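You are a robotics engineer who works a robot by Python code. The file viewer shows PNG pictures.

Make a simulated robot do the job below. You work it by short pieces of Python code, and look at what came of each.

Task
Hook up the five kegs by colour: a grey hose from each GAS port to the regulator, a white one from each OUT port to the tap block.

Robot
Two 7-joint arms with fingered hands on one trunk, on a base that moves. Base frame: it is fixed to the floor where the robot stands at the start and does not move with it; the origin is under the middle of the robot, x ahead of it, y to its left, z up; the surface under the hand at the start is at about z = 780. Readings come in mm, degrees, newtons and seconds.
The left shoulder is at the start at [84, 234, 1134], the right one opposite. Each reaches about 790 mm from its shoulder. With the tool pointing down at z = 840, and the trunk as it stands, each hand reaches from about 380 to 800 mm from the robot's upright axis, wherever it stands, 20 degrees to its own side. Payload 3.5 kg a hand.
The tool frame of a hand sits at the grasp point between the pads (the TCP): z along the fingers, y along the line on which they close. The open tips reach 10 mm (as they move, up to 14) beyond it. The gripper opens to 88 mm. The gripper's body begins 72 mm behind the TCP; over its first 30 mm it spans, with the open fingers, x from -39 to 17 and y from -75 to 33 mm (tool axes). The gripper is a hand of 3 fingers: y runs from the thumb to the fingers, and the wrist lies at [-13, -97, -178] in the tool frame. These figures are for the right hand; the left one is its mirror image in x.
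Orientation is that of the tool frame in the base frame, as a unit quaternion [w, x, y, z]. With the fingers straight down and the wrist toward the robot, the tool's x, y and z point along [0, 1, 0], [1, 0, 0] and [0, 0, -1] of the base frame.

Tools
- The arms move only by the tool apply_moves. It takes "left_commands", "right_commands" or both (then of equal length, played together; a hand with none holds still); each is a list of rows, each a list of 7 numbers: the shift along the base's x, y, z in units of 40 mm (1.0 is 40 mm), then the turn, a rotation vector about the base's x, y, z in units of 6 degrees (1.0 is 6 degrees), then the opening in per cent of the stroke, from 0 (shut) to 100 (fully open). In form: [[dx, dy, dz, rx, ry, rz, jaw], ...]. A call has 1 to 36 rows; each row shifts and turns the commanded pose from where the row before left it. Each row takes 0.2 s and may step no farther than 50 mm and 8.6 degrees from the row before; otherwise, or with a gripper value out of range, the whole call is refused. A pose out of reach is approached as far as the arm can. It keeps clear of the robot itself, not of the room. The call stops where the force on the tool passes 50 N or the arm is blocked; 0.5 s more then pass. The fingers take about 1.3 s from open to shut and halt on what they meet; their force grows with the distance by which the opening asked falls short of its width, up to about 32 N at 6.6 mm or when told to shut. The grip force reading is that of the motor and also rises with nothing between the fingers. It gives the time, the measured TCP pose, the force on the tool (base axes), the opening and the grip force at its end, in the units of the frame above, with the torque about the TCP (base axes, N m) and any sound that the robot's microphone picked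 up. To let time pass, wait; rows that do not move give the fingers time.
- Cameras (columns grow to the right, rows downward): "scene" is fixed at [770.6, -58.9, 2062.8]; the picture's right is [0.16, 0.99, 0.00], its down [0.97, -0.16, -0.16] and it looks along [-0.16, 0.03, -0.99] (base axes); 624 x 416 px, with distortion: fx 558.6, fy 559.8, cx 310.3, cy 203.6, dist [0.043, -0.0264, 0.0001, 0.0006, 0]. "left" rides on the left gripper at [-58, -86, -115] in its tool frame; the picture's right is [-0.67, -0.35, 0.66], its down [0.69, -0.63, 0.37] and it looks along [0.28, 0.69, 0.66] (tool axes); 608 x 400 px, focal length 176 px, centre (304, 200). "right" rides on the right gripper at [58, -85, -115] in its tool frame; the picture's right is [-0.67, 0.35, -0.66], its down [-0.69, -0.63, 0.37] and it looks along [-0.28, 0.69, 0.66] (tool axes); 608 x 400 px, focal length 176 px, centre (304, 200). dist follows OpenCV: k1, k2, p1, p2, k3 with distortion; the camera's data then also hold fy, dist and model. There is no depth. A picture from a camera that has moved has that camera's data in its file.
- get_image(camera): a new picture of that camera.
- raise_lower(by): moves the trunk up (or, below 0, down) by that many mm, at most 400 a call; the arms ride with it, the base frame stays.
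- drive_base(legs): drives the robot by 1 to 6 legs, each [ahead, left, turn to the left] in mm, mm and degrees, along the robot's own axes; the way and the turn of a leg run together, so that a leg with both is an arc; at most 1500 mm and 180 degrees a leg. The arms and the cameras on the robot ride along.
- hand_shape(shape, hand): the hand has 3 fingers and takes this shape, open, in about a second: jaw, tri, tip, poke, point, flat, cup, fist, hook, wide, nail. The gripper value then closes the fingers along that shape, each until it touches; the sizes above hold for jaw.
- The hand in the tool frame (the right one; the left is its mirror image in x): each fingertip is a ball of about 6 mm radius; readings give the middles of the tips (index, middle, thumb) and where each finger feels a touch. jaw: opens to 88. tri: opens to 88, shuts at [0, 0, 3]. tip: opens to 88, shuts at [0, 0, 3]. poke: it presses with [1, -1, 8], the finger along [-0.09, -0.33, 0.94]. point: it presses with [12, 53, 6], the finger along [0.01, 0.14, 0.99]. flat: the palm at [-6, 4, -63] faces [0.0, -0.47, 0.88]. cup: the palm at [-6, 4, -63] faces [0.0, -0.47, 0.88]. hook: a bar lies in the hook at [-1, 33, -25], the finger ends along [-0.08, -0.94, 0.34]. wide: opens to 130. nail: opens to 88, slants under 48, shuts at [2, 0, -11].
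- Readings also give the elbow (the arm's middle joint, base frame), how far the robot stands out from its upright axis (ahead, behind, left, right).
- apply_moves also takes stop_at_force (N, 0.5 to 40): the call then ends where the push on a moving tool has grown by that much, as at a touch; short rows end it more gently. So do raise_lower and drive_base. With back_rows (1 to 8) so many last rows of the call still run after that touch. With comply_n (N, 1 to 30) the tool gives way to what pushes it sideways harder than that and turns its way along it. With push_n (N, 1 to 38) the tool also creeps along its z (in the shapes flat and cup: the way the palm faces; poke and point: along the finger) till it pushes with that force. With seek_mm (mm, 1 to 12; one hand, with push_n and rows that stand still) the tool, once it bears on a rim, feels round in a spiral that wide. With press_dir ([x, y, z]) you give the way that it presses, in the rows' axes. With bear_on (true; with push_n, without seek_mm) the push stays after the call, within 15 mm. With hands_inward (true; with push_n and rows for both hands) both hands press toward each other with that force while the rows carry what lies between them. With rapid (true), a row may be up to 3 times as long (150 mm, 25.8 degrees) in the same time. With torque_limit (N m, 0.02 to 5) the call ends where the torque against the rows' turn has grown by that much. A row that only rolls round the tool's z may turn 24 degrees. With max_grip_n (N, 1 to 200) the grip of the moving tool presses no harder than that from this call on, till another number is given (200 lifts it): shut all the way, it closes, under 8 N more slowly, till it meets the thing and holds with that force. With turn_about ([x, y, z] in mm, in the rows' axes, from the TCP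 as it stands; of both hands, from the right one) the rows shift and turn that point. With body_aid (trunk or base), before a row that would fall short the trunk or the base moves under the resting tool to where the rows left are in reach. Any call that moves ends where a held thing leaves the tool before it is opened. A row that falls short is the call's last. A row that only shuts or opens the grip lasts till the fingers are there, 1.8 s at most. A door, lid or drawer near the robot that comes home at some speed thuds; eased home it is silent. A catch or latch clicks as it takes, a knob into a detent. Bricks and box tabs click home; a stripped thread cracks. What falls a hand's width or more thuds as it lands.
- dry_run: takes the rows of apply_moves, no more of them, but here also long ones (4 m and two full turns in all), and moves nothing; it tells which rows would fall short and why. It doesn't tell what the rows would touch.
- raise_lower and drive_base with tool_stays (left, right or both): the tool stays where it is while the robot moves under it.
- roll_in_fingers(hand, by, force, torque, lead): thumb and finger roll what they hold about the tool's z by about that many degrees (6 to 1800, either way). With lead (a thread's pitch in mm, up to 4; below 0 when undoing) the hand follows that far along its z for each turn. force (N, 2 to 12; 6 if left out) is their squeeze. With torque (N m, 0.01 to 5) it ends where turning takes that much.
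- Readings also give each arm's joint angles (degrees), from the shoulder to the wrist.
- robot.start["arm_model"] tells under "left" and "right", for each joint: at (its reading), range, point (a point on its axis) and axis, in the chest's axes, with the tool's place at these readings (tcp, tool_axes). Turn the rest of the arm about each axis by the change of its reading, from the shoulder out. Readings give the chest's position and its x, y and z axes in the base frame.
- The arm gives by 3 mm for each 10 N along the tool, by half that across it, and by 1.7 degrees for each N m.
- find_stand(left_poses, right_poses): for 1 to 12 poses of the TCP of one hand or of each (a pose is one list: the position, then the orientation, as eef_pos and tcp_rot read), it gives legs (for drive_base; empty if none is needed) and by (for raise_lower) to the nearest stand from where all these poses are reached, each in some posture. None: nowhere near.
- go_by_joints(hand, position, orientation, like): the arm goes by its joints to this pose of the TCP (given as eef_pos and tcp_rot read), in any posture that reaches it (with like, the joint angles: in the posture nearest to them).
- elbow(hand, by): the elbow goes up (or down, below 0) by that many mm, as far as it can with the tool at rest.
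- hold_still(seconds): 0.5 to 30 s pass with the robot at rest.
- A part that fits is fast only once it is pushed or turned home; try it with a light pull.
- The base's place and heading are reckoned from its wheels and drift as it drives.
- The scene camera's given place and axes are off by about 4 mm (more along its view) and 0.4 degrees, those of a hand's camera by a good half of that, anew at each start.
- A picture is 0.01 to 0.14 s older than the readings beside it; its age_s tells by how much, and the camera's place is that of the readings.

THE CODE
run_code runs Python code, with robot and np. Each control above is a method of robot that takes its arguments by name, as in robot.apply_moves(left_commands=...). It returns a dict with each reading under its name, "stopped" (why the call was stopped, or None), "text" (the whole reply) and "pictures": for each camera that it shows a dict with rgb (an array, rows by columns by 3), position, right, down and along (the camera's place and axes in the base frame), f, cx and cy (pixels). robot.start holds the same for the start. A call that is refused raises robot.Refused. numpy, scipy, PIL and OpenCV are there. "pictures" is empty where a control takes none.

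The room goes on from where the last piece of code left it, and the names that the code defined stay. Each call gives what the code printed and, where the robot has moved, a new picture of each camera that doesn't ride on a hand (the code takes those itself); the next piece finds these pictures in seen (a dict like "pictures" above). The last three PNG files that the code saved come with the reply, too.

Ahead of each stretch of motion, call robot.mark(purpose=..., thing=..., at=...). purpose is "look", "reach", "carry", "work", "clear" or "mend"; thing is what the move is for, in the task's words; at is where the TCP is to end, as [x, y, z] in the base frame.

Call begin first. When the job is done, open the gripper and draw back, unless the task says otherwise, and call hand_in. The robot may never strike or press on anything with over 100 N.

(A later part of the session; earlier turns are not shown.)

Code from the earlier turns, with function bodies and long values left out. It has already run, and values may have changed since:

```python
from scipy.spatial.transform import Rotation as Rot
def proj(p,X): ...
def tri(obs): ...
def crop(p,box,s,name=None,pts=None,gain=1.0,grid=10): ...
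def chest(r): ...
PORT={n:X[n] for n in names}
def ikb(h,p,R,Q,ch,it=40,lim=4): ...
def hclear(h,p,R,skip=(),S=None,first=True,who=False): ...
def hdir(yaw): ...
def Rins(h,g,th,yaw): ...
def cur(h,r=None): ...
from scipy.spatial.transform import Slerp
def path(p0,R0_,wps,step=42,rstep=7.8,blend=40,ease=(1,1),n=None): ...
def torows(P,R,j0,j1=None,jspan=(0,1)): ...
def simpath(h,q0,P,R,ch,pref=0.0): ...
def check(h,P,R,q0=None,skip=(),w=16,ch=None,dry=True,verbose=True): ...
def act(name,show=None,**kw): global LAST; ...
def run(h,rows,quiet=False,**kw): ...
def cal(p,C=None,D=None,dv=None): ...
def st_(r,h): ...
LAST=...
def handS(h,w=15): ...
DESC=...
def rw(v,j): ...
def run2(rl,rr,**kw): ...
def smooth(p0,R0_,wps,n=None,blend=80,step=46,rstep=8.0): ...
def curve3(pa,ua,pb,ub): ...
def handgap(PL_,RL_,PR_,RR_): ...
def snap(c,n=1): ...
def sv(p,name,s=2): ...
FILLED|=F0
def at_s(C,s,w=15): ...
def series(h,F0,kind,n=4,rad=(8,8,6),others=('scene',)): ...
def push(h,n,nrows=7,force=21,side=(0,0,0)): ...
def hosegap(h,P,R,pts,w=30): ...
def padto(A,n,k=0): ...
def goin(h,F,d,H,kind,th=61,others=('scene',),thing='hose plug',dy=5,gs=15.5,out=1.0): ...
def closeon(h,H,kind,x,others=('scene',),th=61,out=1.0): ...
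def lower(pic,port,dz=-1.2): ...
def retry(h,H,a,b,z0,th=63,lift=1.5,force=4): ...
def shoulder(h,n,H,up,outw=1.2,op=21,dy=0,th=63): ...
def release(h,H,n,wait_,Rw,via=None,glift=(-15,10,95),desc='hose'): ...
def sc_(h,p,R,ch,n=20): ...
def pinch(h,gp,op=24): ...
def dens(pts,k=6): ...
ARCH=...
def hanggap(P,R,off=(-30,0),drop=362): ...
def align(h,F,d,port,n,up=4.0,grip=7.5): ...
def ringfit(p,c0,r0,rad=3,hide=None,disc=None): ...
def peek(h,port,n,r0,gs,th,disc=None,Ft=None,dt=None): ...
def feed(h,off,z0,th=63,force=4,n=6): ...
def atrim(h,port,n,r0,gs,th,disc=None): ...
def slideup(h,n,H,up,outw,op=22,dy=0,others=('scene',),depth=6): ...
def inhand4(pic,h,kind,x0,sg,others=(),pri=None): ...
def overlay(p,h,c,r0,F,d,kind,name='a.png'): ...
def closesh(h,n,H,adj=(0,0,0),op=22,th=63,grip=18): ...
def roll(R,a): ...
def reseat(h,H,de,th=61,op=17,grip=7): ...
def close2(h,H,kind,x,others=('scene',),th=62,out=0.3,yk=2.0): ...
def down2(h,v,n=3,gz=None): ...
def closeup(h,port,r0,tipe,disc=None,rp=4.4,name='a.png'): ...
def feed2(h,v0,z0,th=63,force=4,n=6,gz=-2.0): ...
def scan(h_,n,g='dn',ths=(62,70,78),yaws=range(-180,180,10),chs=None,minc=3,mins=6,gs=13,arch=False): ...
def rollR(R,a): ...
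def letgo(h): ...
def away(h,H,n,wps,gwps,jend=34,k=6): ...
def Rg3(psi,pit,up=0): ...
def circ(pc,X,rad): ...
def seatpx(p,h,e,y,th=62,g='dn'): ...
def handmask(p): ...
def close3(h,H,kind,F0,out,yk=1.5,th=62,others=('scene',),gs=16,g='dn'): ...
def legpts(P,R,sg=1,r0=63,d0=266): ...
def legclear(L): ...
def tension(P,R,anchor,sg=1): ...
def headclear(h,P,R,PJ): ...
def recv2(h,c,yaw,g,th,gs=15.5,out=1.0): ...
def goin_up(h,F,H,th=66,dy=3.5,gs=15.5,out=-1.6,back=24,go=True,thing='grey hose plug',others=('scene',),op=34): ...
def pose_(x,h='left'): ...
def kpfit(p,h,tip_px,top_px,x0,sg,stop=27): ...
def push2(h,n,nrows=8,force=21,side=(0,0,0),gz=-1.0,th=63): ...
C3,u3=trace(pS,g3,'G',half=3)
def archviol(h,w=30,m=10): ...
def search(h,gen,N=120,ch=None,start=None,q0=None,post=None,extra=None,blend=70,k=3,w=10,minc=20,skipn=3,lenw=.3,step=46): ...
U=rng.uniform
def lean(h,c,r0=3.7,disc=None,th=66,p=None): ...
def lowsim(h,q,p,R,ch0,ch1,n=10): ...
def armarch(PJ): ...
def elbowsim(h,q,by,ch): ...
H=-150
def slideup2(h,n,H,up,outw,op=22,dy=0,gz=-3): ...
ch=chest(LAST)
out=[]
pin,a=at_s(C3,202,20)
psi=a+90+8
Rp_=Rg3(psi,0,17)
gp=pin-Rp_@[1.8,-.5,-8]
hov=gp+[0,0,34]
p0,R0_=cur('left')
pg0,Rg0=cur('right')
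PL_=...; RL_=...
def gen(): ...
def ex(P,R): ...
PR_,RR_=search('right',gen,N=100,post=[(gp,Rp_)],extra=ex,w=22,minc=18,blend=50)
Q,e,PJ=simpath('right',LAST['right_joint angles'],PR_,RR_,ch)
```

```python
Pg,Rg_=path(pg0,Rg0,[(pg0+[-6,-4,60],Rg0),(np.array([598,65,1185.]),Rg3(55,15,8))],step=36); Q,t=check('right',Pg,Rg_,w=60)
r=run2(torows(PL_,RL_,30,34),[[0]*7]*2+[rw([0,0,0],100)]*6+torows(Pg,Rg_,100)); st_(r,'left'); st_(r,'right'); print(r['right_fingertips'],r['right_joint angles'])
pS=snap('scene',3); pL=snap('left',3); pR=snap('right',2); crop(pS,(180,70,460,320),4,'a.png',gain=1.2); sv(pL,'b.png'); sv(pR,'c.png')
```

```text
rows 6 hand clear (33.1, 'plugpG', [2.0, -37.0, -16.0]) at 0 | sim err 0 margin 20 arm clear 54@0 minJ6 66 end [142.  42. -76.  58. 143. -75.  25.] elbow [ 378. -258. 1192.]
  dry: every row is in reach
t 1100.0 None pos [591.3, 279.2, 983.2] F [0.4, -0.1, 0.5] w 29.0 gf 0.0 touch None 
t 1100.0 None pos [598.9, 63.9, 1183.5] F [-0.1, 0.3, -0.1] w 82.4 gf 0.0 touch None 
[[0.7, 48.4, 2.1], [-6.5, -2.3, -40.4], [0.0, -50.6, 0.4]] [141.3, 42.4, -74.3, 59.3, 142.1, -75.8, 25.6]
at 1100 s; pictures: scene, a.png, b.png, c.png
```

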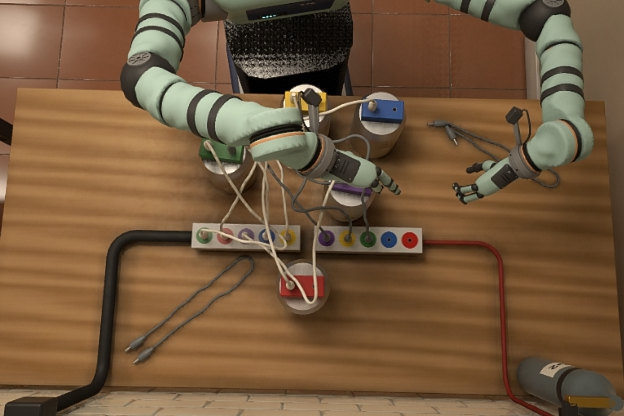

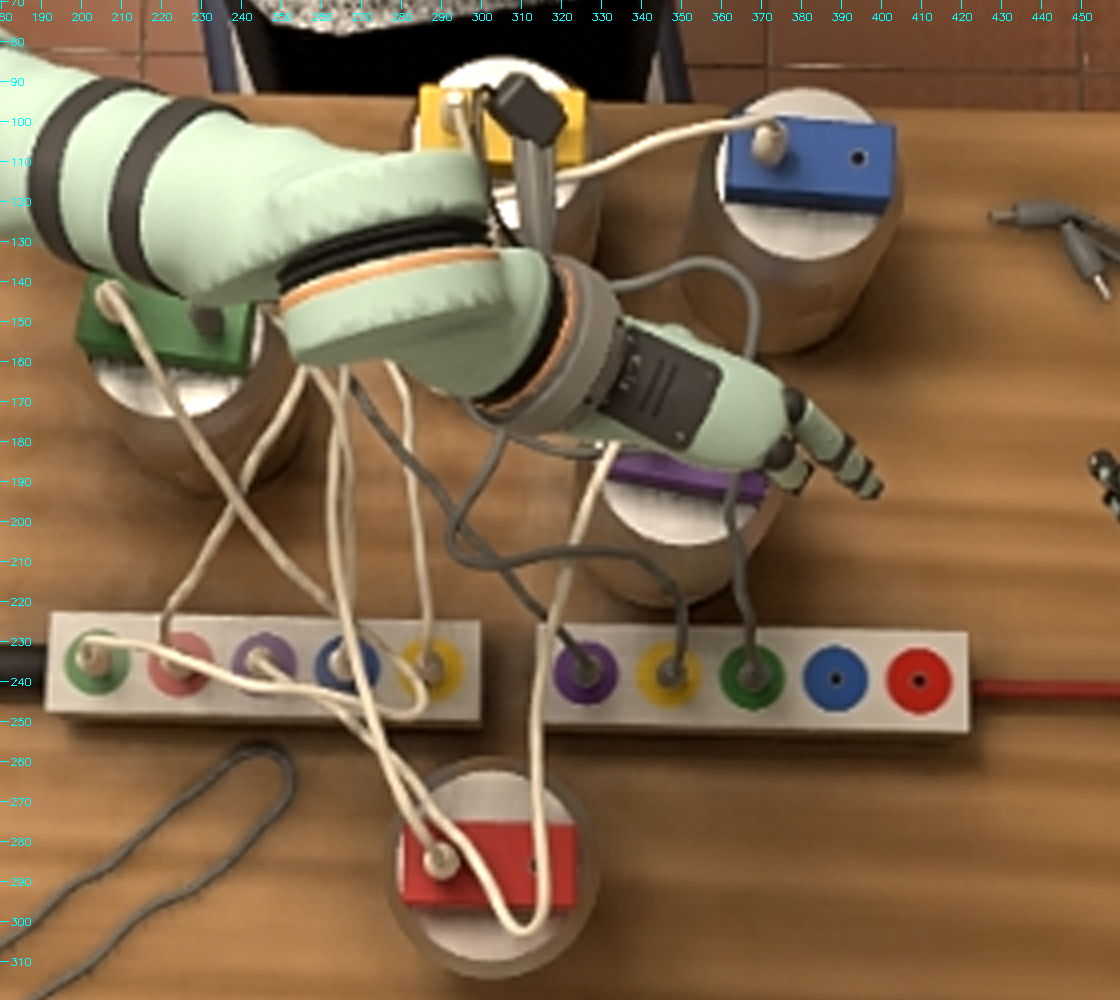

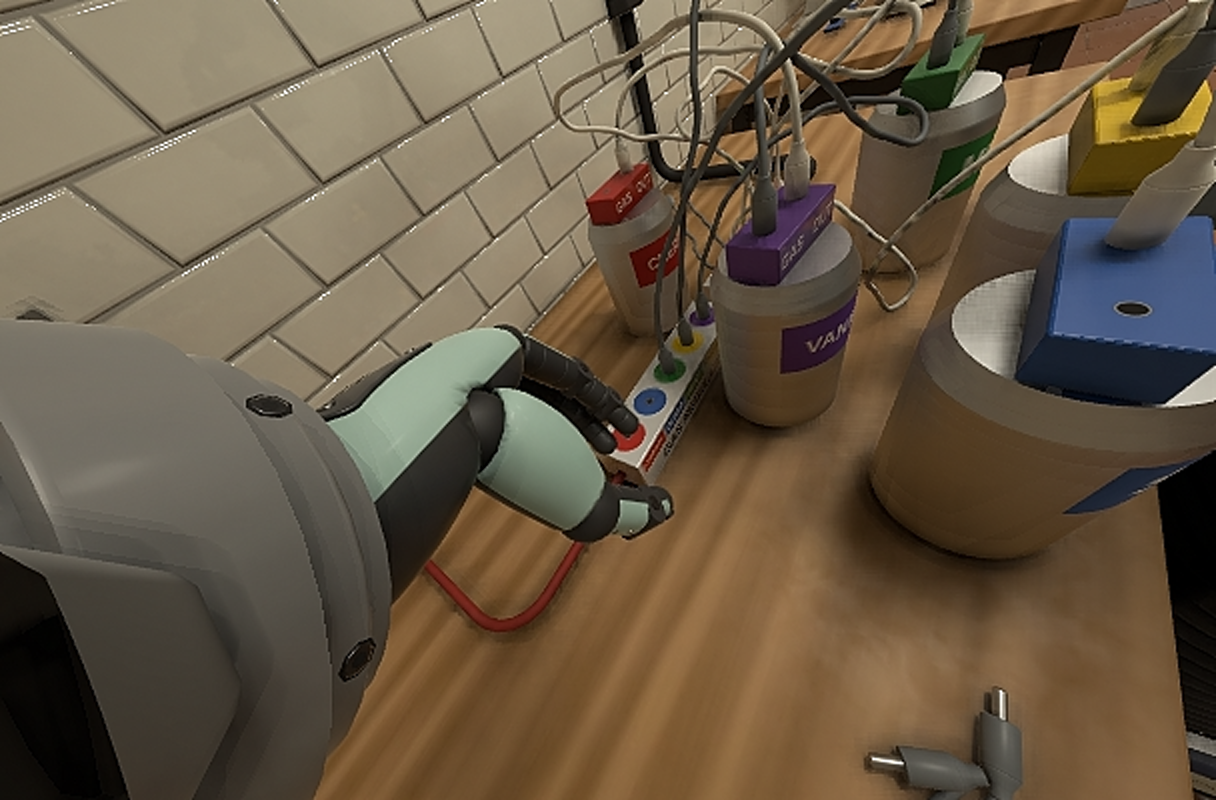

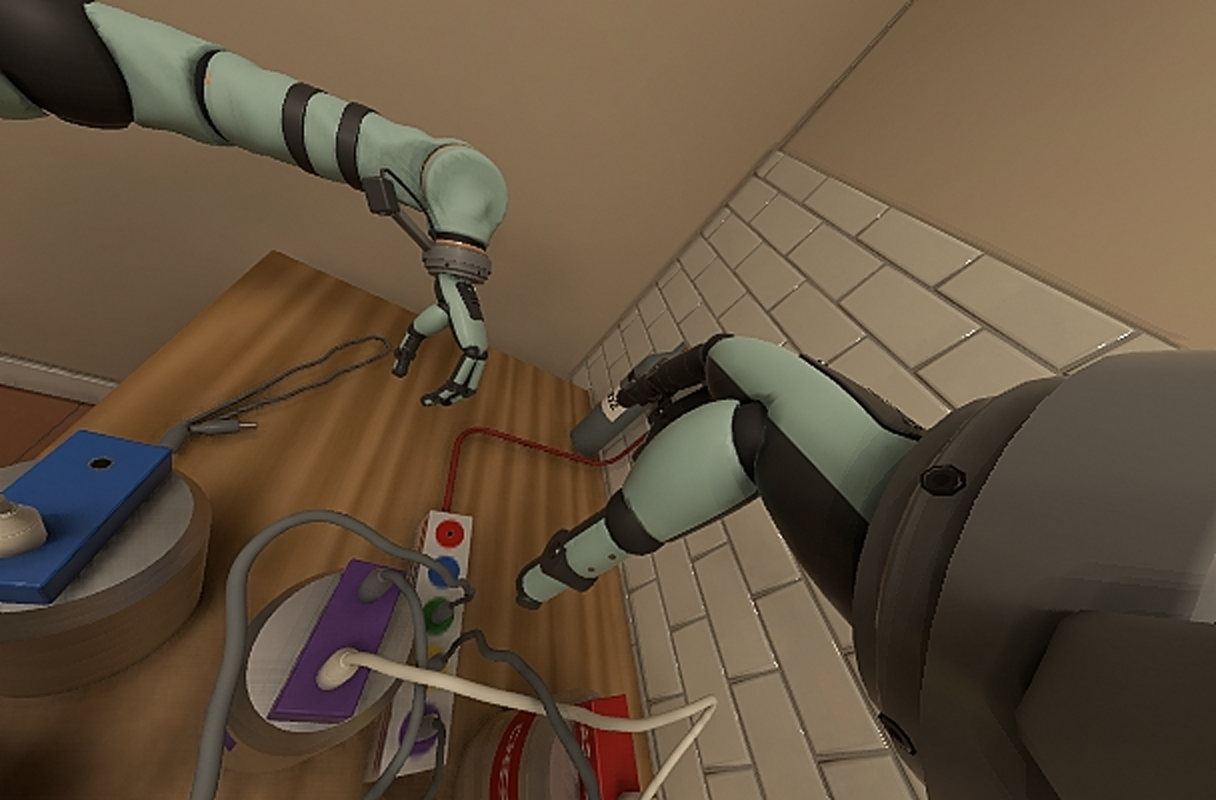

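```python
g1s=[(368,233),(366,218),(363,203),(363,190),(365,175),(367,160),(368,148),(364,139),(355,135),(345,138),(332,141),(315,143),(295,144)]
g1r=np.array([(468,590),(440,565),(400,548),(360,528),(320,516),(280,527),(248,555),(235,600),(232,660),(220,720),(210,780)])/2-.25
X=curve3(pS,g1s,pR,g1r); print(X.round(0))
g1l=np.array([(665,350),(660,290),(675,230),(695,175),(725,115),(765,70),(805,30),(835,0)])/2-.25
X2=curve3(pS,g1s,pL,g1l); print(X2.round(0))
```

```text
[[ 639.   78.  963.    0.]
 [ 530.   27. 1192.    0.]
 [ 559.   81. 1060.    0.]
 [ 519.   50. 1161.    0.]
 [ 512.   64. 1139.    0.]
 [ 506.   86. 1080.    0.]
 [ 498.   74. 1081.    0.]
 [ 498.   57. 1082.    0.]
 [ 513.  129.  607.    0.]
 [ 502.   20. 1089.    0.]
 [ 503.    6. 1095.    0.]]
[[ 660.   92.  862.    3.]
 [ 653.   82.  928.    0.]
 [ 630.   76.  979.    0.]
 [ 610.   72. 1013.    0.]
 [ 586.   74. 1043.    0.]
 [ 563.   80. 1059.    0.]
 [ 545.   85. 1069.    0.]
 [ 534.   87. 1076.    0.]]
at 1100 s; pictures: none, as the robot has not moved
```

```python
ARCH['G1']=dens([[454,-162,1009],[462,-150,1055],[485,-100,1095],[500,-40,1102],[503,6,1097],[499,57,1083],[506,86,1080],[534,87,1076],[563,80,1059],[586,74,1043],[610,72,1013],[630,76,979],[653,82,928],[662,90,866]],4)
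AP=np.concatenate([dens(v,2) for v in ARCH.values()])
def gen():
    return [(np.array([U(570,620),U(-120,-60),U(1185,1230)]),Rg3(U(30,55),U(0,18),U(0,15))),(np.array([U(600,680),U(-360,-280),U(1100,1170)]),Rg3(U(15,45),U(-5,15),U(0,20))),(np.array([U(660,710),U(-350,-310),U(900,960)]),Rg3(psi+U(-10,10),U(-8,8),U(12,25))),(hov+[3,-10,25],Rp_),(hov,Rp_)]
def ex(P,R): return archviol('right',22,18)(P,R)
PR_,RR_=search('right',gen,N=80,post=[(gp,Rp_)],extra=ex,w=22,minc=18,blend=70); Q,t=check('right',PR_,RR_,w=22); print(PR_.round()[::3],ex(PR_,RR_))
if 'every row' in t and ex(PR_,RR_)<3:
    robot.mark(purpose='reach',thing='grey hose for the blue keg',at=[float(v) for v in gp])
    r=run('right',torows(PR_,RR_,100,23,(0.05,0.6)),quiet=True); st_(r,'right'); print(r['right_joint angles'],r['right_fingertips'])
    p=snap('right',3); pc=cal(p); sv(p,'b.png'); crop(p,(230,190,350,300),8,'a.png',gain=1.5,pts=proj(pc,np.r_[dens(C3[3:12],2),[pin+[0,0,0.]]]));
```

```text
cand 60 score 12 rows 24 margin 14 arm 85 viol -14 dq 7 j6 65 err 0 [95, 65, -78, 59, 149, -68, -13] [92, 63, -78, 58, 149, -65, -17]
  cand 11 score 10 rows 24 margin 12 arm 85 viol -14 dq 7 j6 64 err 0 [96, 65, -79, 59, 150, -67, -14] [92, 63, -79, 58, 149, -64, -17]
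  cand 24 score 9 rows 23 margin 10 arm 85 viol -14 dq 9 j6 64 err 0 [96, 65, -79, 59, 150, -67, -14] [92, 63, -78, 58, 149, -64, -17]
rows 24 hand clear (34.1, 'table', [-10.0, 34.0, -17.0]) at 24 | sim err 0 margin 14 arm clear 94@0 minJ6 68 end [ 95.  65. -78.  59. 149. -68. -13.] elbow [ 375. -417. 1008.]
  dry: every row is in reach
[[ 599.   64. 1184.]
 [ 598.   46. 1185.]
 [ 594.  -33. 1189.]
 [ 610. -158. 1180.]
 [ 661. -276. 1137.]
 [ 674. -322. 1017.]
 [ 680. -305.  892.]
 [ 688. -263.  826.]
 [ 687. -256.  809.]] -14.292848437223718
t 1106.0 None pos [686.5, -254.9, 810.1] F [-1.0, -0.4, -0.2] w 20.5 gf 0.0 touch None 
[93.8, 65.8, -72.7, 62.5, 145.2, -68.9, -9.5] [[2.4, 16.3, -11.6], [-6.5, -2.3, -40.4], [1.0, -17.1, -11.5]]
at 1106 s; pictures: scene, b.png, a.png
```

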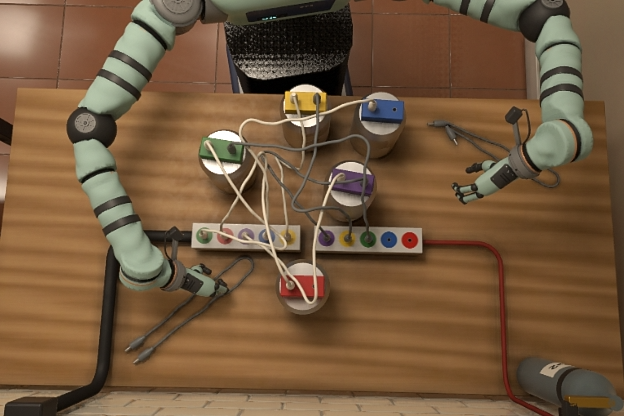

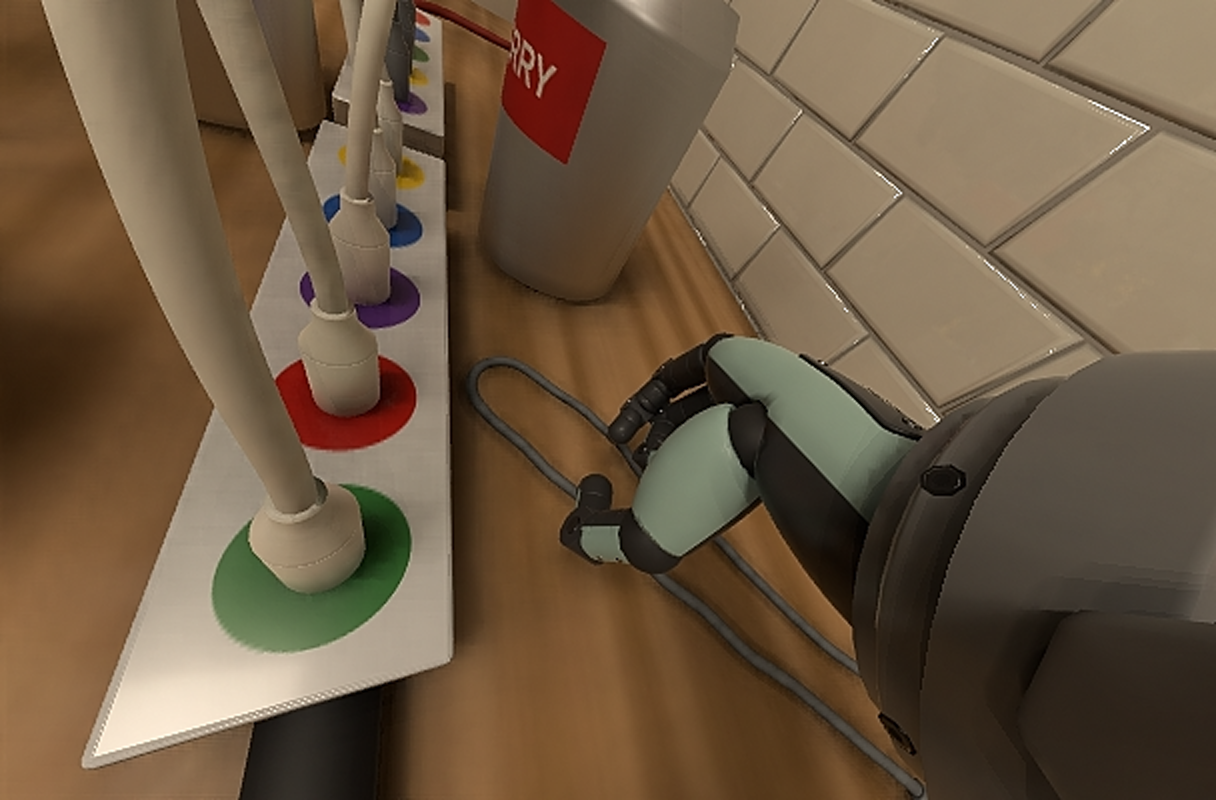

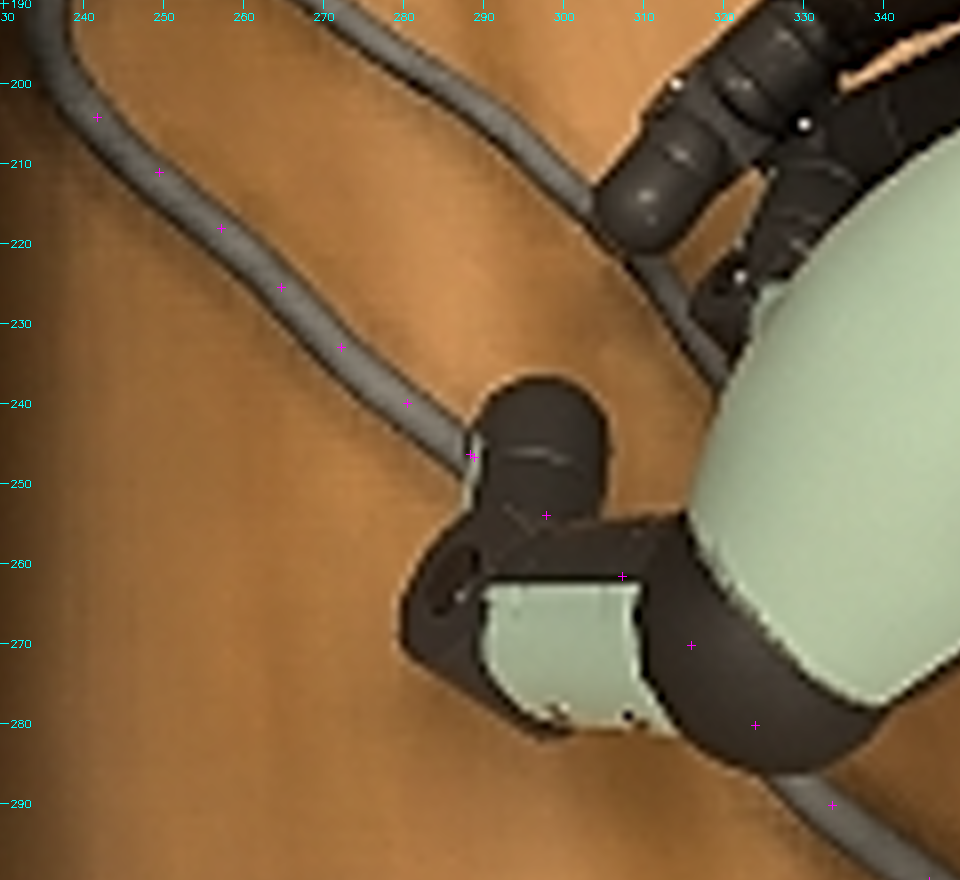

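```python
r=pinch('right',gp,23)
T=np.array(r['right_fingertips']); print('tip distance',np.linalg.norm(T[0]-T[2]).round(1),r.get('right_touch'))
p=snap('right',3); crop(p,(240,190,350,300),8,'a.png',gain=1.6); sv(p,'b.png')
```

```text
t 1108.3 stopped in row 5 (right hand): the force on the tool changed by as much as was asked; the commanded pose now lies on the row's line, as far along as the tool got pos [685.7, -255.9, 776.3] F [0.3, -0.2, 0.3] w 20.5 gf 0.0 touch None 
t 1110.2 None pos [685.0, -255.4, 775.1] F [0.6, -1.7, 3.0] w 0.3 gf 11.8 touch [None, None, [-1.4, -4.4, -4.4]] 
[[4.2, 3.4, -9.4], [-7.2, -2.6, -44.0], [2.3, -9.3, -11.4]]
tip distance 13.0 [None, None, [-1.4, -4.4, -4.4]]
at 1110 s; pictures: scene, a.png, b.png
```

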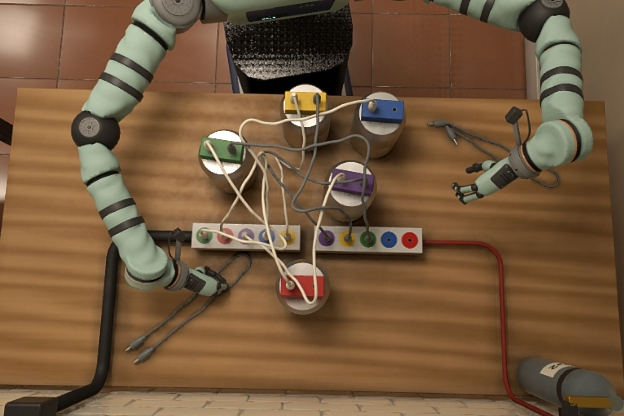

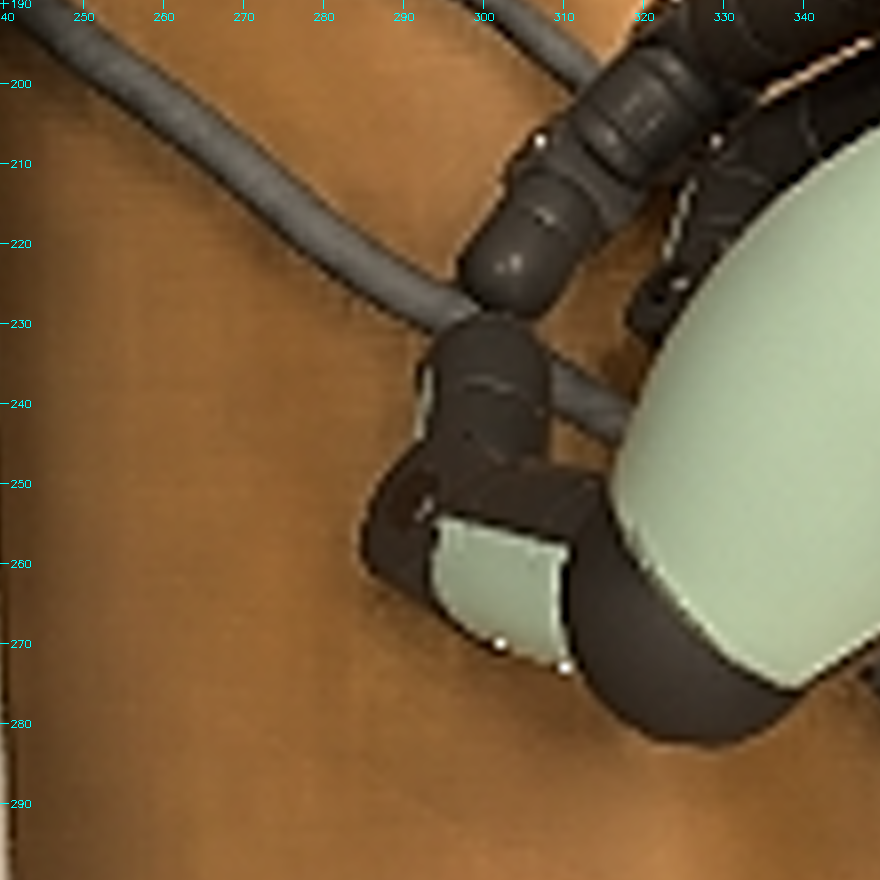

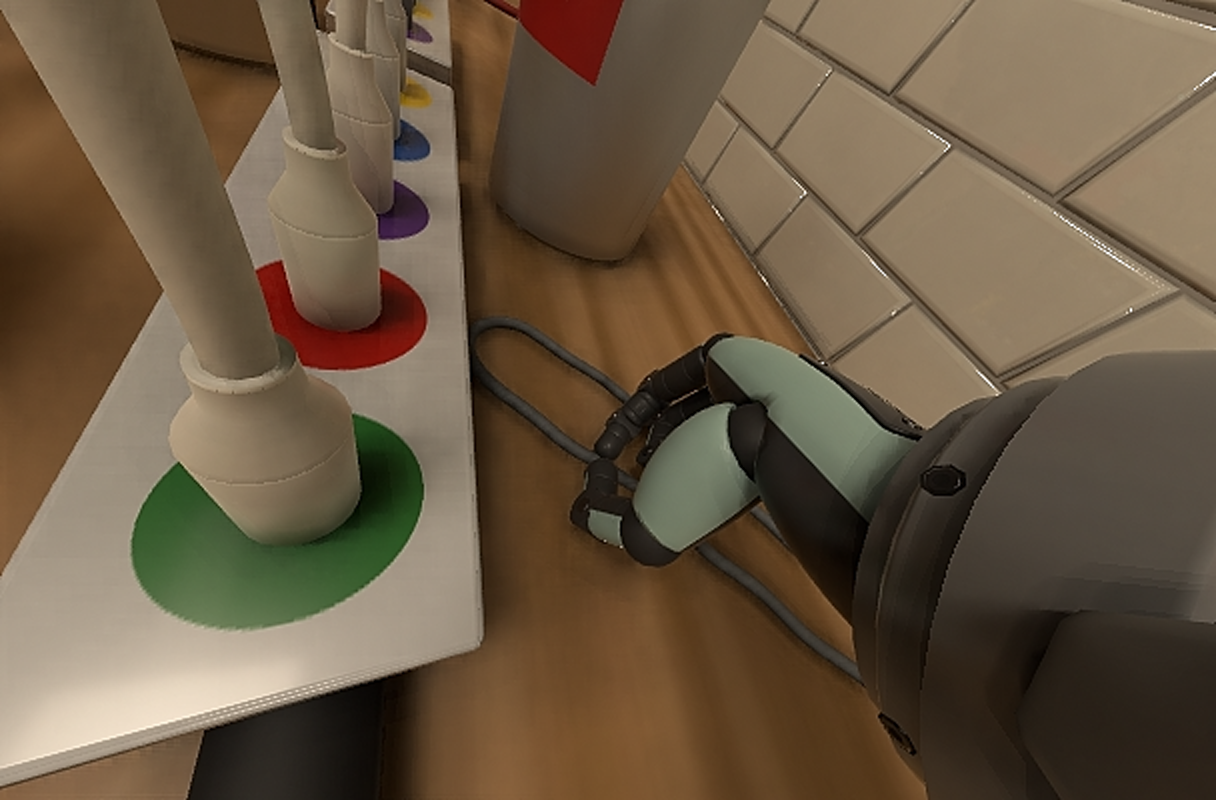

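```python
ch=chest(LAST); chhigh=(np.array([-11.,0,1243.]),Rot.from_euler('y',3,degrees=True).as_matrix()); p0,R0_=cur('right')
def gen():
    return [(p0+[10,-16,45],Rp_),(np.array([U(735,770),U(-390,-350),U(920,980)]),Rg3(psi+U(-20,0),U(5,25),U(5,17))),(np.array([U(735,770),U(-450,-420),U(1110,1160)]),Rg3(U(10,35),U(25,45),U(0,10))),(np.array([U(670,720),U(-440,-410),U(1230,1260)]),Rg3(U(15,40),U(25,45),0)),(np.array([565,-370,1275.]),Rg3(35,30,0))]
def ex(P,R): return archviol('right',4,8)(P[3:],R[3:])
PP,RR=search('right',gen,N=100,extra=ex,w=4,minc=15,step=40); Q,t=check('right',PP,RR,w=5,skip=('table',)); print(PP.round()[::3]); print(search.Q.round()[::4])
# after the trunk has risen
q=Q[-1][None]
for f in np.linspace(0,1,9)[1:]:
    c_=(ch[0]*(1-f)+chhigh[0]*f,Slerp([0,1],Rot.from_matrix([ch[1],chhigh[1]]))(f).as_matrix()); q,e,_=ikb('right',PP[-1]+[0,0,230*f],RR[-1],q,c_,it=6,lim=0)
print(q.round(),e)
P2,R2=smooth(PP[-1]+[0,0,230],RR[-1],[(np.array([490,-60,1520.]),Rg3(50,28,0)),(np.array([440,165,1480.]),Rg3(62,22,0))]); check('right',P2,R2,q0=q[0],ch=chhigh,dry=False,w=4);
```

```text
cand 62 score 15 rows 25 margin 17 arm 86 viol -7 dq 9 j6 50 err 0 [137, 89, -60, 61, 147, -97, 13] [137, 89, -60, 61, 147, -97, 13]
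  cand 84 score 15 rows 25 margin 17 arm 86 viol -7 dq 9 j6 46 err 0 [137, 89, -60, 61, 147, -97, 13] [137, 89, -60, 61, 147, -97, 13]
  cand 4 score 15 rows 25 margin 17 arm 86 viol -7 dq 13 j6 54 err 0 [137, 89, -60, 61, 147, -97, 12] [137, 89, -60, 61, 147, -97, 12]
rows 25 hand clear (22.0, 'plugTg', [60.0, -89.0, -119.0]) at 0 | sim err 0 margin 17 arm clear 86@0 minJ6 50 end [137.  89. -60.  61. 147. -97.  13.] elbow [ 260. -468. 1150.]
  dry: every row is in reach
[[ 685. -255.  775.]
 [ 688. -260.  789.]
 [ 705. -296.  844.]
 [ 734. -364.  924.]
 [ 742. -405. 1030.]
 [ 728. -422. 1143.]
 [ 665. -412. 1233.]
 [ 592. -382. 1266.]
 [ 566. -371. 1275.]]
[[ 90.  64. -72.  62. 144. -66. -13.]
 [ 92.  64. -71.  57. 146. -71. -12.]
 [ 94.  73. -66.  56. 146. -64. -15.]
 [101.  82. -64.  59. 138. -51.  -9.]
 [116.  85. -61.  55. 135. -58.  -6.]
 [130.  88. -58.  56. 145. -87.   1.]
 [136.  89. -60.  61. 147. -97.  12.]]
[[116.  72. -65.  39. 149. -91.  -4.]] [0.]
rows 21 hand clear (310.4, 'wall', [-10.0, 29.0, -17.0]) at 0 | sim err 0 margin 15 arm clear 75@20 minJ6 65 end [133.  30. -71.  60. 135. -66.  26.] elbow [ 266. -207. 1474.]
at 1110 s; pictures: scene
```

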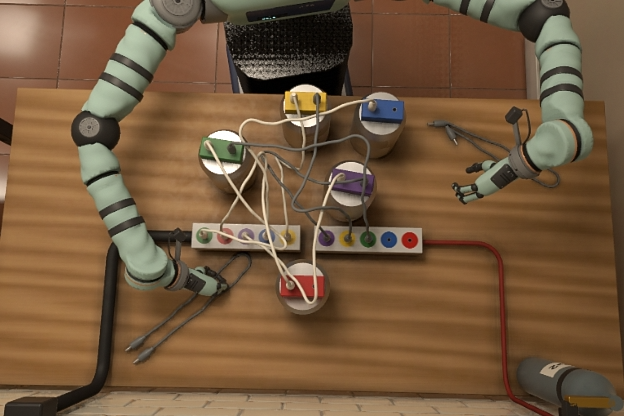

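```python
w_=list(search.w); w_[-1]=(np.array([548,-365,1275.]),w_[-1][1]); PP,RR=smooth(p0,R0_,w_,blend=70,step=40); Q,t=check('right',PP,RR,w=5,skip=('table',))
if 'every row' in t:
    robot.mark(purpose='carry',thing='grey hose to the blue keg GAS port',at=[440.,165.,1480.])
    r=run('right',torows(PP,RR,0),quiet=True); st_(r,'right'); T=np.array(r['right_fingertips']); print('tip distance',np.linalg.norm(T[0]-T[2]).round(1),r['right_joint angles'])
    pS=snap('scene'); pR=snap('right'); sv(pS,'a.png'); sv(pR,'c.png')
```

```text
rows 25 hand clear (22.0, 'plugTg', [60.0, -89.0, -119.0]) at 0 | sim err 0 margin 17 arm clear 86@0 minJ6 50 end [136.  92. -59.  66. 147. -97.  15.] elbow [ 248. -476. 1146.]
  dry: every row is in reach
t 1115.5 None pos [548.5, -366.7, 1274.5] F [0.1, 0.1, -0.9] w 0.0 gf 5.6 touch None 
tip distance 13.9 [132.9, 91.7, -52.9, 66.6, 145.8, -98.5, 17.3]
at 1117 s; pictures: scene, a.png, c.png
```

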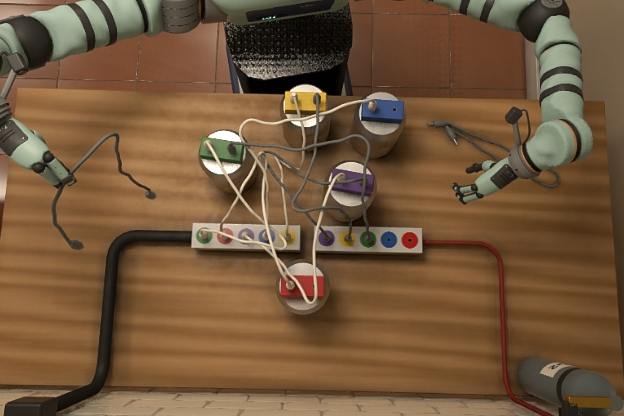

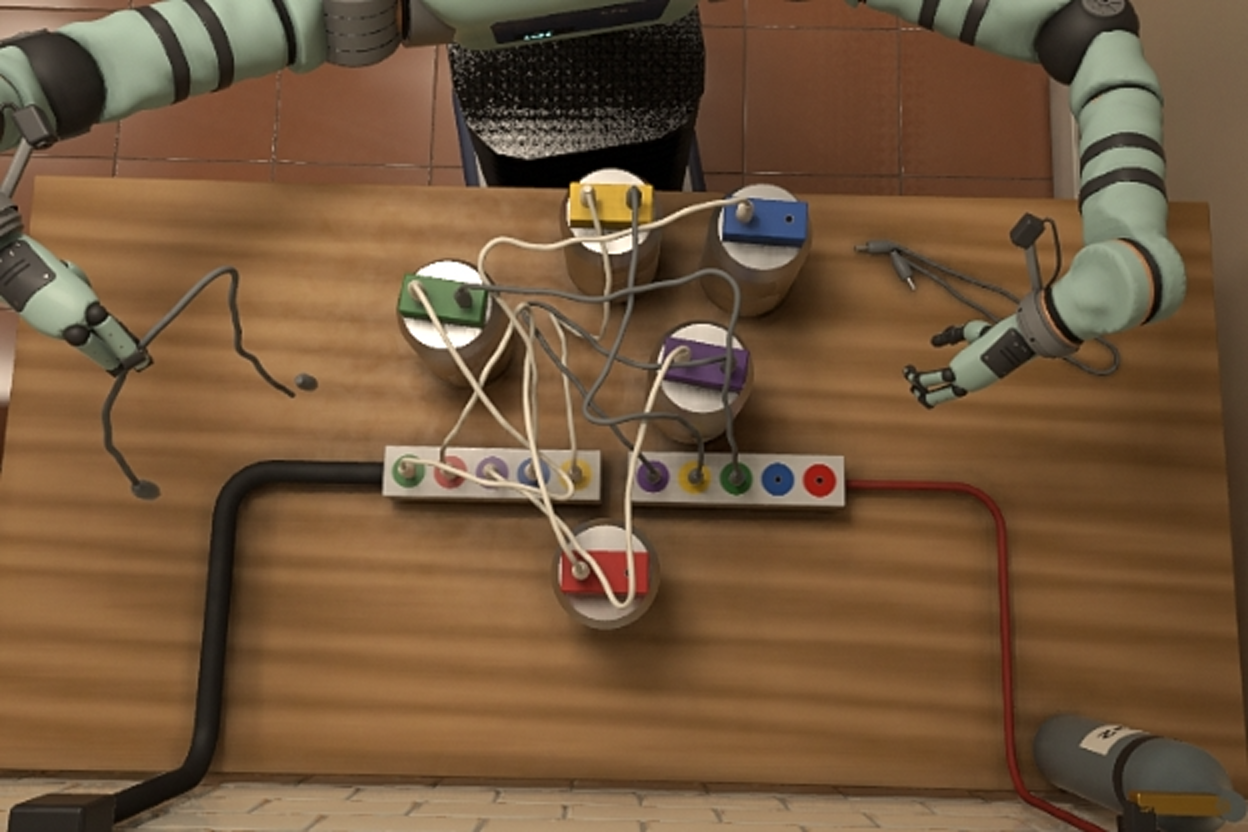

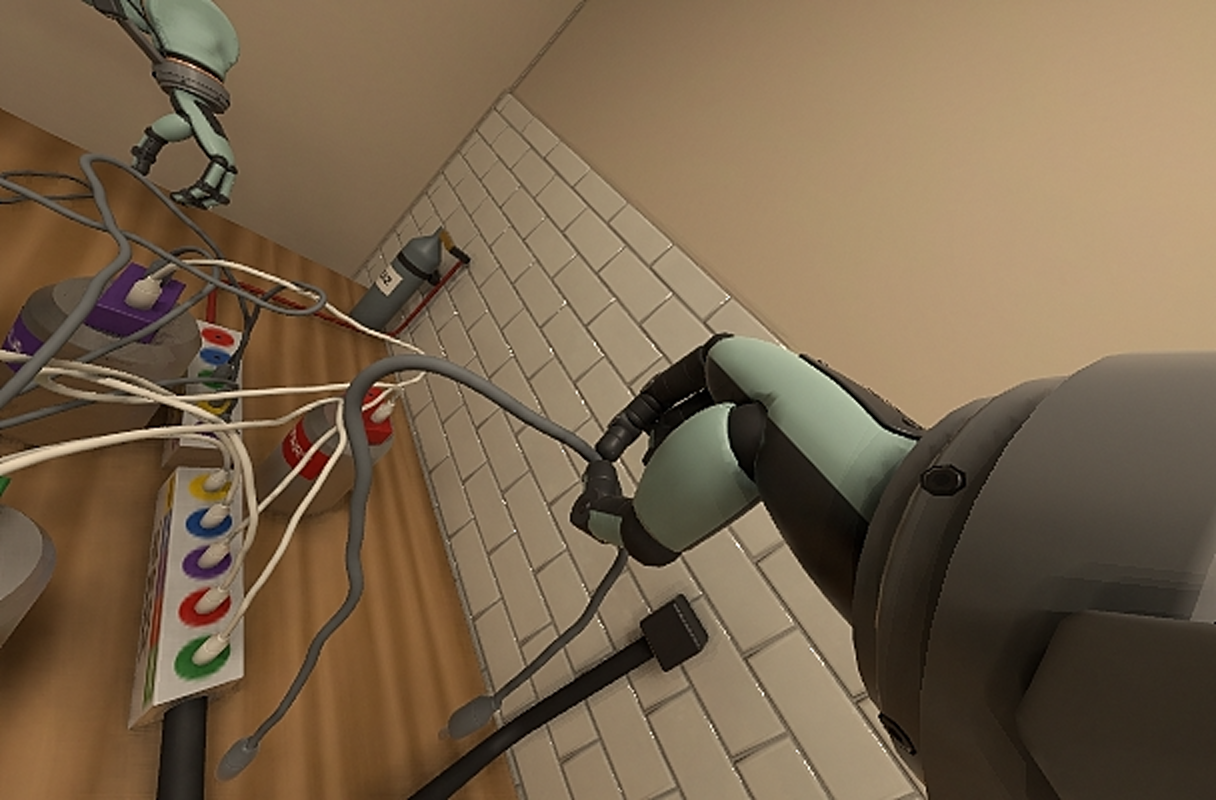

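```python
r=act('raise_lower',by=230); print(r['stopped'],r['t'],r['chest position'],r['left_eef_pos'],r['right_eef_pos'],r['left_joint angles'],r['right_joint angles'],r['right_grip_force'],r['right_fingertips'])
ch=chest(LAST); HEAD=ch[0]+ch[1]@[7,0,349]
pS=snap('scene'); pR=snap('right'); pL=snap('left'); sv(pR,'c.png'); sv(pL,'b.png')
scan('left','bG','dn',ths=(60,),chs={'now':ch},arch=True,gs=22)
```

```text
None 1124.2 [-10.9, -0.7, 1244.5] [591.0, 277.6, 1212.1] [549.7, -366.3, 1503.0] [89.9, 57.2, -65.3, 41.6, -83.3, 103.3, 117.0] [102.1, 69.8, -28.8, 48.9, 130.0, -102.2, 9.8] 5.5 [[2.5, 3.3, -9.4], [-7.0, -2.5, -49.2], [1.7, -10.5, -10.6]]
left bG dn th 60 clear: [-180, -170, -160, -150, -140, -130, -120, -110, -100, -90, -80, -70, -60, -50, -40, 50, 60, 70, 80, 90, 150, 160, 170]
     now -180(c14 s18 j4=76 a-16) -170(c18 s15 j4=73 a3) -160(c23 s27 j4=70 a24) -150(c27 s30 j4=69 a26) -140(c28 s14 j4=68 a29) -130(c28 s29 j4=68 a32) -120(c28 s30 j4=70 a35) -110(c28 s30 j4=72 a35) -100(c28 s30 j4=76 a32) -90(c28 s30 j4=80 a29) -80(c28 s30 j4=84 a26) -70(c25 s30 j4=90 a23) -60(c20 s30 j4=94 a21) -50(c14 s30 j4=100 a19) -40(c8 s30 j4=105 a16) 50(c8 s11 j4=133 a0) 60(c15 s13 j4=131 a2) 70(c17 s16 j4=128 a7) 80(c11 s19 j4=125 a8) 90(c6 s14 j4=122 a8) 160(c6 s19 j4=86 a-6) 170(c10 s23 j4=81 a-7)
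at 1125 s; pictures: scene, c.png, b.png
```

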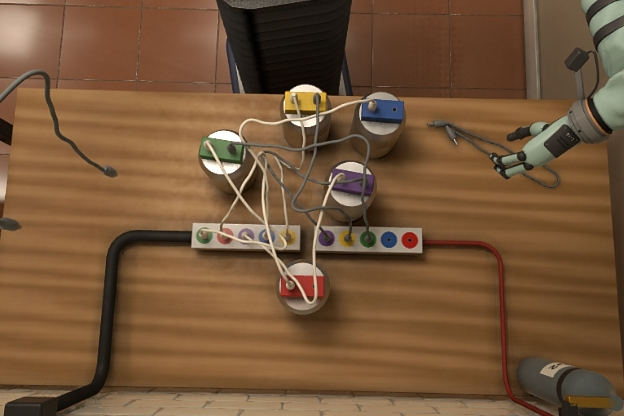

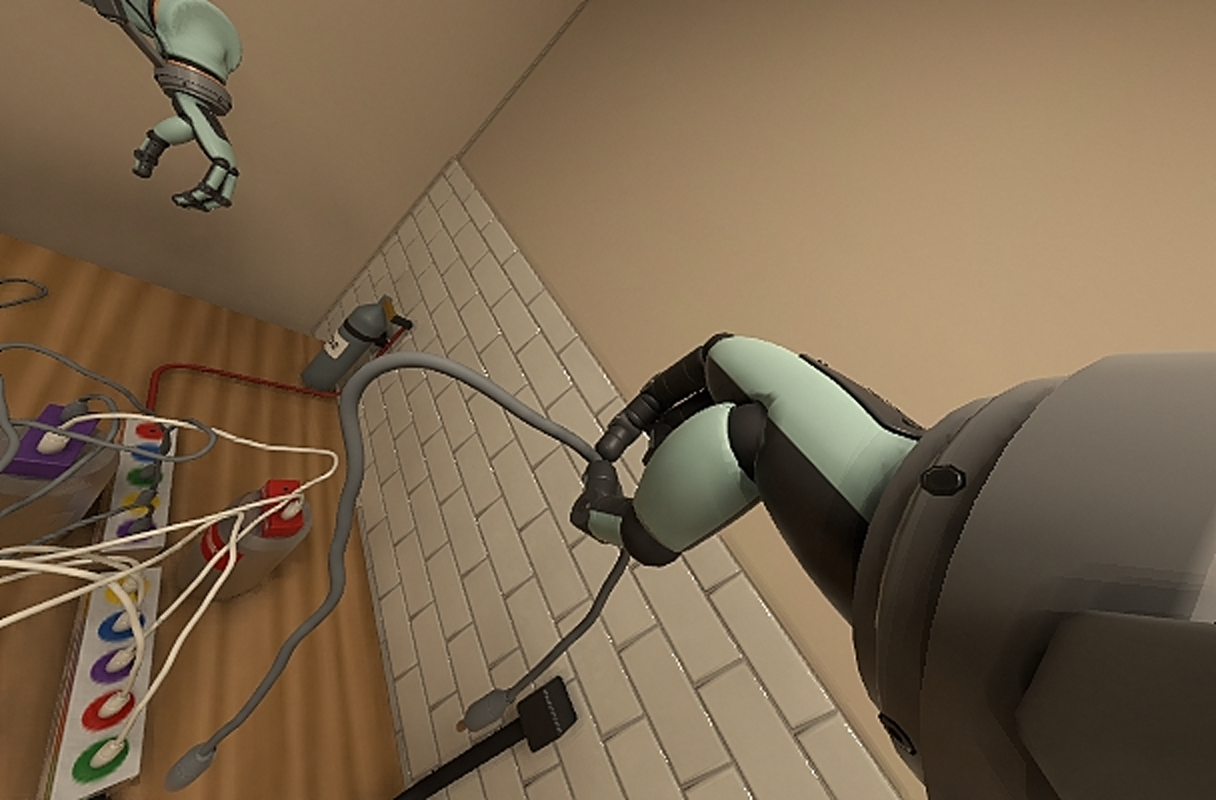

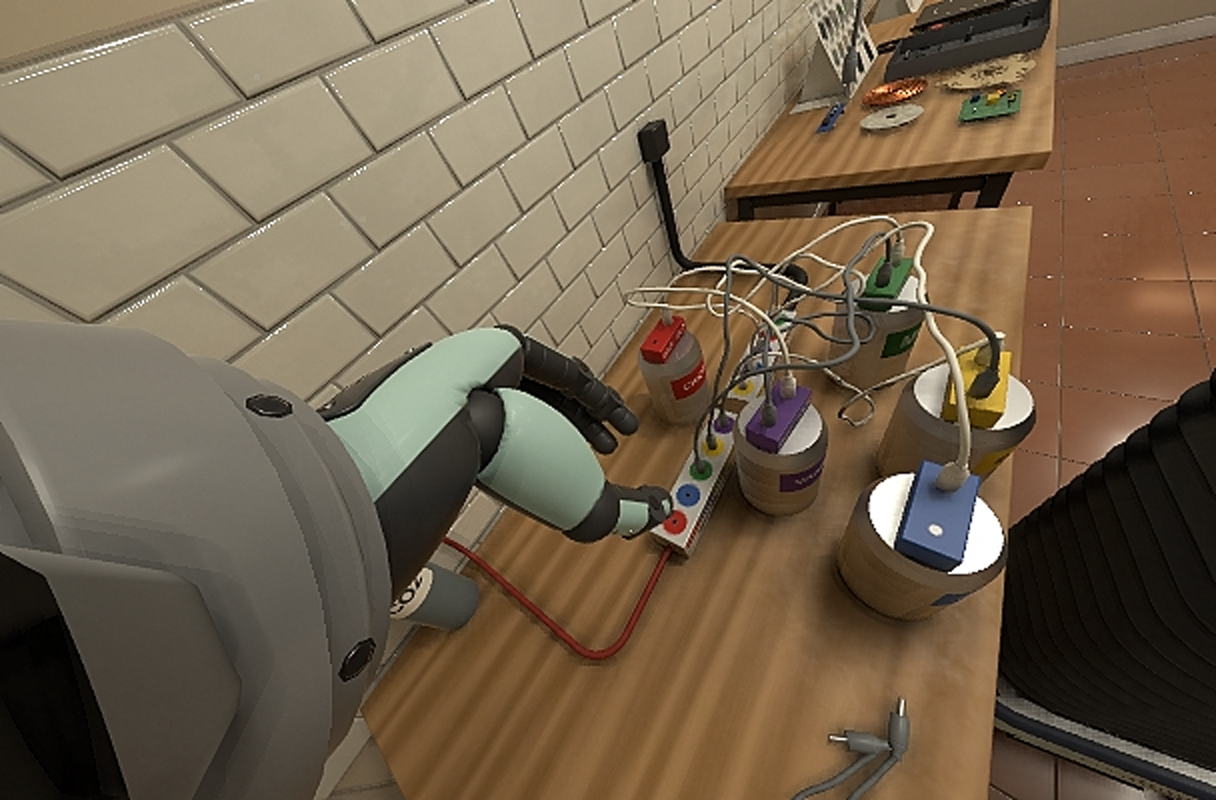

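```python
X,res_=tri([(cal(pS),(111,172)),(cal(pR),(95,383)),(cal(pL),(425,35))]); pg0,Rg0=cur('right'); print(X.round(),res_,(X-pg0).round())
h='left'; n='bG'; H=-70; th=61
off=Rot.from_euler('z',27,degrees=True).apply(X-[0,0,12]-pg0); Rgb=Rot.from_euler('z',27,degrees=True).as_matrix()@Rg0
pend=PORT[n]+[0,8,150]-off; print(pend)
PR_,RR_=smooth(pg0,Rg0,[(np.array([480,-100,1512.]),Rg3(50,30,0)),(pend+[10,-70,18],Rgb),(pend,Rgb)],step=34,blend=90); Q,t=check('right',PR_,RR_,w=4)
tipp=PR_+off-[0,0,15]; print('tip over arches',np.linalg.norm(tipp[:,None]-AP[None],axis=2).min(1).round())
P,R=path(pend,Rgb,[(pend-[0,8,150],Rgb),(np.array([520,200,1250.]),Rg3(62,20,0))],step=40); check('right',P,R,q0=Q[-1],dry=False,w=4)
pgG,RgG=recv2('left',PORT[n]+[0,0,32],H,'dn',th); wl=pgG-95*hdir(H)+[0,0,35]
def gen(): return [(np.array([U(490,560),U(270,330),U(1130,1200)]),Rins('left','dn',U(70,95),U(-30,10))),(wl,RgG)]
PL_,RL_=search('left',gen,N=40,post=[(pgG,RgG),(pgG-[0,0,26],RgG)],w=30,minc=20,step=25); Q,t=check('left',PL_,RL_,w=30); print(len(PL_),len(PR_))
```

```text
[ 525. -346. 1175.] [array([-3.3,  4.3]), array([-16.2,   3.2]), array([-2.1, -0.9])] [ -25.   20. -328.]
[ 456.3  174.4 1464.2]
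rows 25 hand clear (326.1, 'wall', [-10.0, 29.0, -17.0]) at 0 | sim err 0 margin 34 arm clear 78@24 minJ6 71 end [115.  24. -44.  68. 104. -71.  36.] elbow [ 317. -205. 1398.]
  dry: every row is in reach
tip over arches [201. 200. 197. 190. 179. 163. 145. 126. 110. 102.  78.  62.  58.  57.  56.  54.  49.  50.  51.  56.  63.  72.  80.  85.  88.  89.]
rows 8 hand clear (246.3, 'plugbO', [2.0, -17.0, -16.0]) at 8 | sim err 0 margin 38 arm clear 79@7 minJ6 60 end [ 98.  15. -54.  67.  94. -61.  27.] elbow [ 343. -187. 1294.]
  cand 3 score 16 rows 24 margin 37 arm 145 viol -101 dq 9 j6 96 err 0 [65, 78, -66, 96, -77, 106, 4] [65, 61, -68, 90, -80, 96, 14]
  cand 5 score 16 rows 24 margin 38 arm 145 viol -101 dq 7 j6 97 err 0 [64, 78, -64, 96, -77, 107, 4] [64, 61, -67, 90, -81, 97, 14]
  cand 6 score 16 rows 24 margin 39 arm 145 viol -101 dq 8 j6 97 err 0 [64, 78, -64, 96, -78, 107, 4] [64, 61, -66, 90, -81, 97, 14]
rows 24 hand clear (121.4, 'kegb', [-2.0, -26.0, -16.0]) at 24 | sim err 0 margin 37 arm clear 145@0 minJ6 104 end [ 65.  78. -66.  96. -77. 106.   4.] elbow [ 202.  494. 1262.]
  dry: every row is in reach
25 26
at 1130 s; pictures: scene
```

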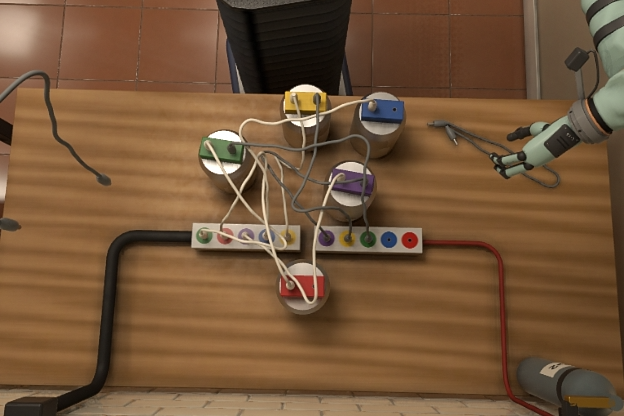

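```python
print(handgap(np.r_[PL_,PL_[-1:]],np.r_[RL_,RL_[-1:]],PR_,RR_).min())
r=run2(torows(PL_,RL_,34),torows(PR_,RR_,0)); st_(r,'left'); st_(r,'right'); print(r['right_fingertips'])
act('hold_still',seconds=4)
pics=[snap('left'),snap('right'),snap('scene')]; sv(pics[0],'a.png'); sv(pics[1],'b.png')
```

```text
255.48202254866658
t 1136.4 None pos [390.2, 266.8, 1060.8] F [-0.5, 0.0, -0.2] w 29.1 gf 0.0 touch None 
t 1136.4 None pos [454.1, 175.7, 1466.0] F [1.0, 0.5, -0.3] w 0.0 gf 5.7 touch None 
[[2.5, 3.3, -9.4], [-7.0, -2.5, -49.2], [1.7, -10.5, -10.6]]
at 1141 s; pictures: scene, a.png, b.png
```

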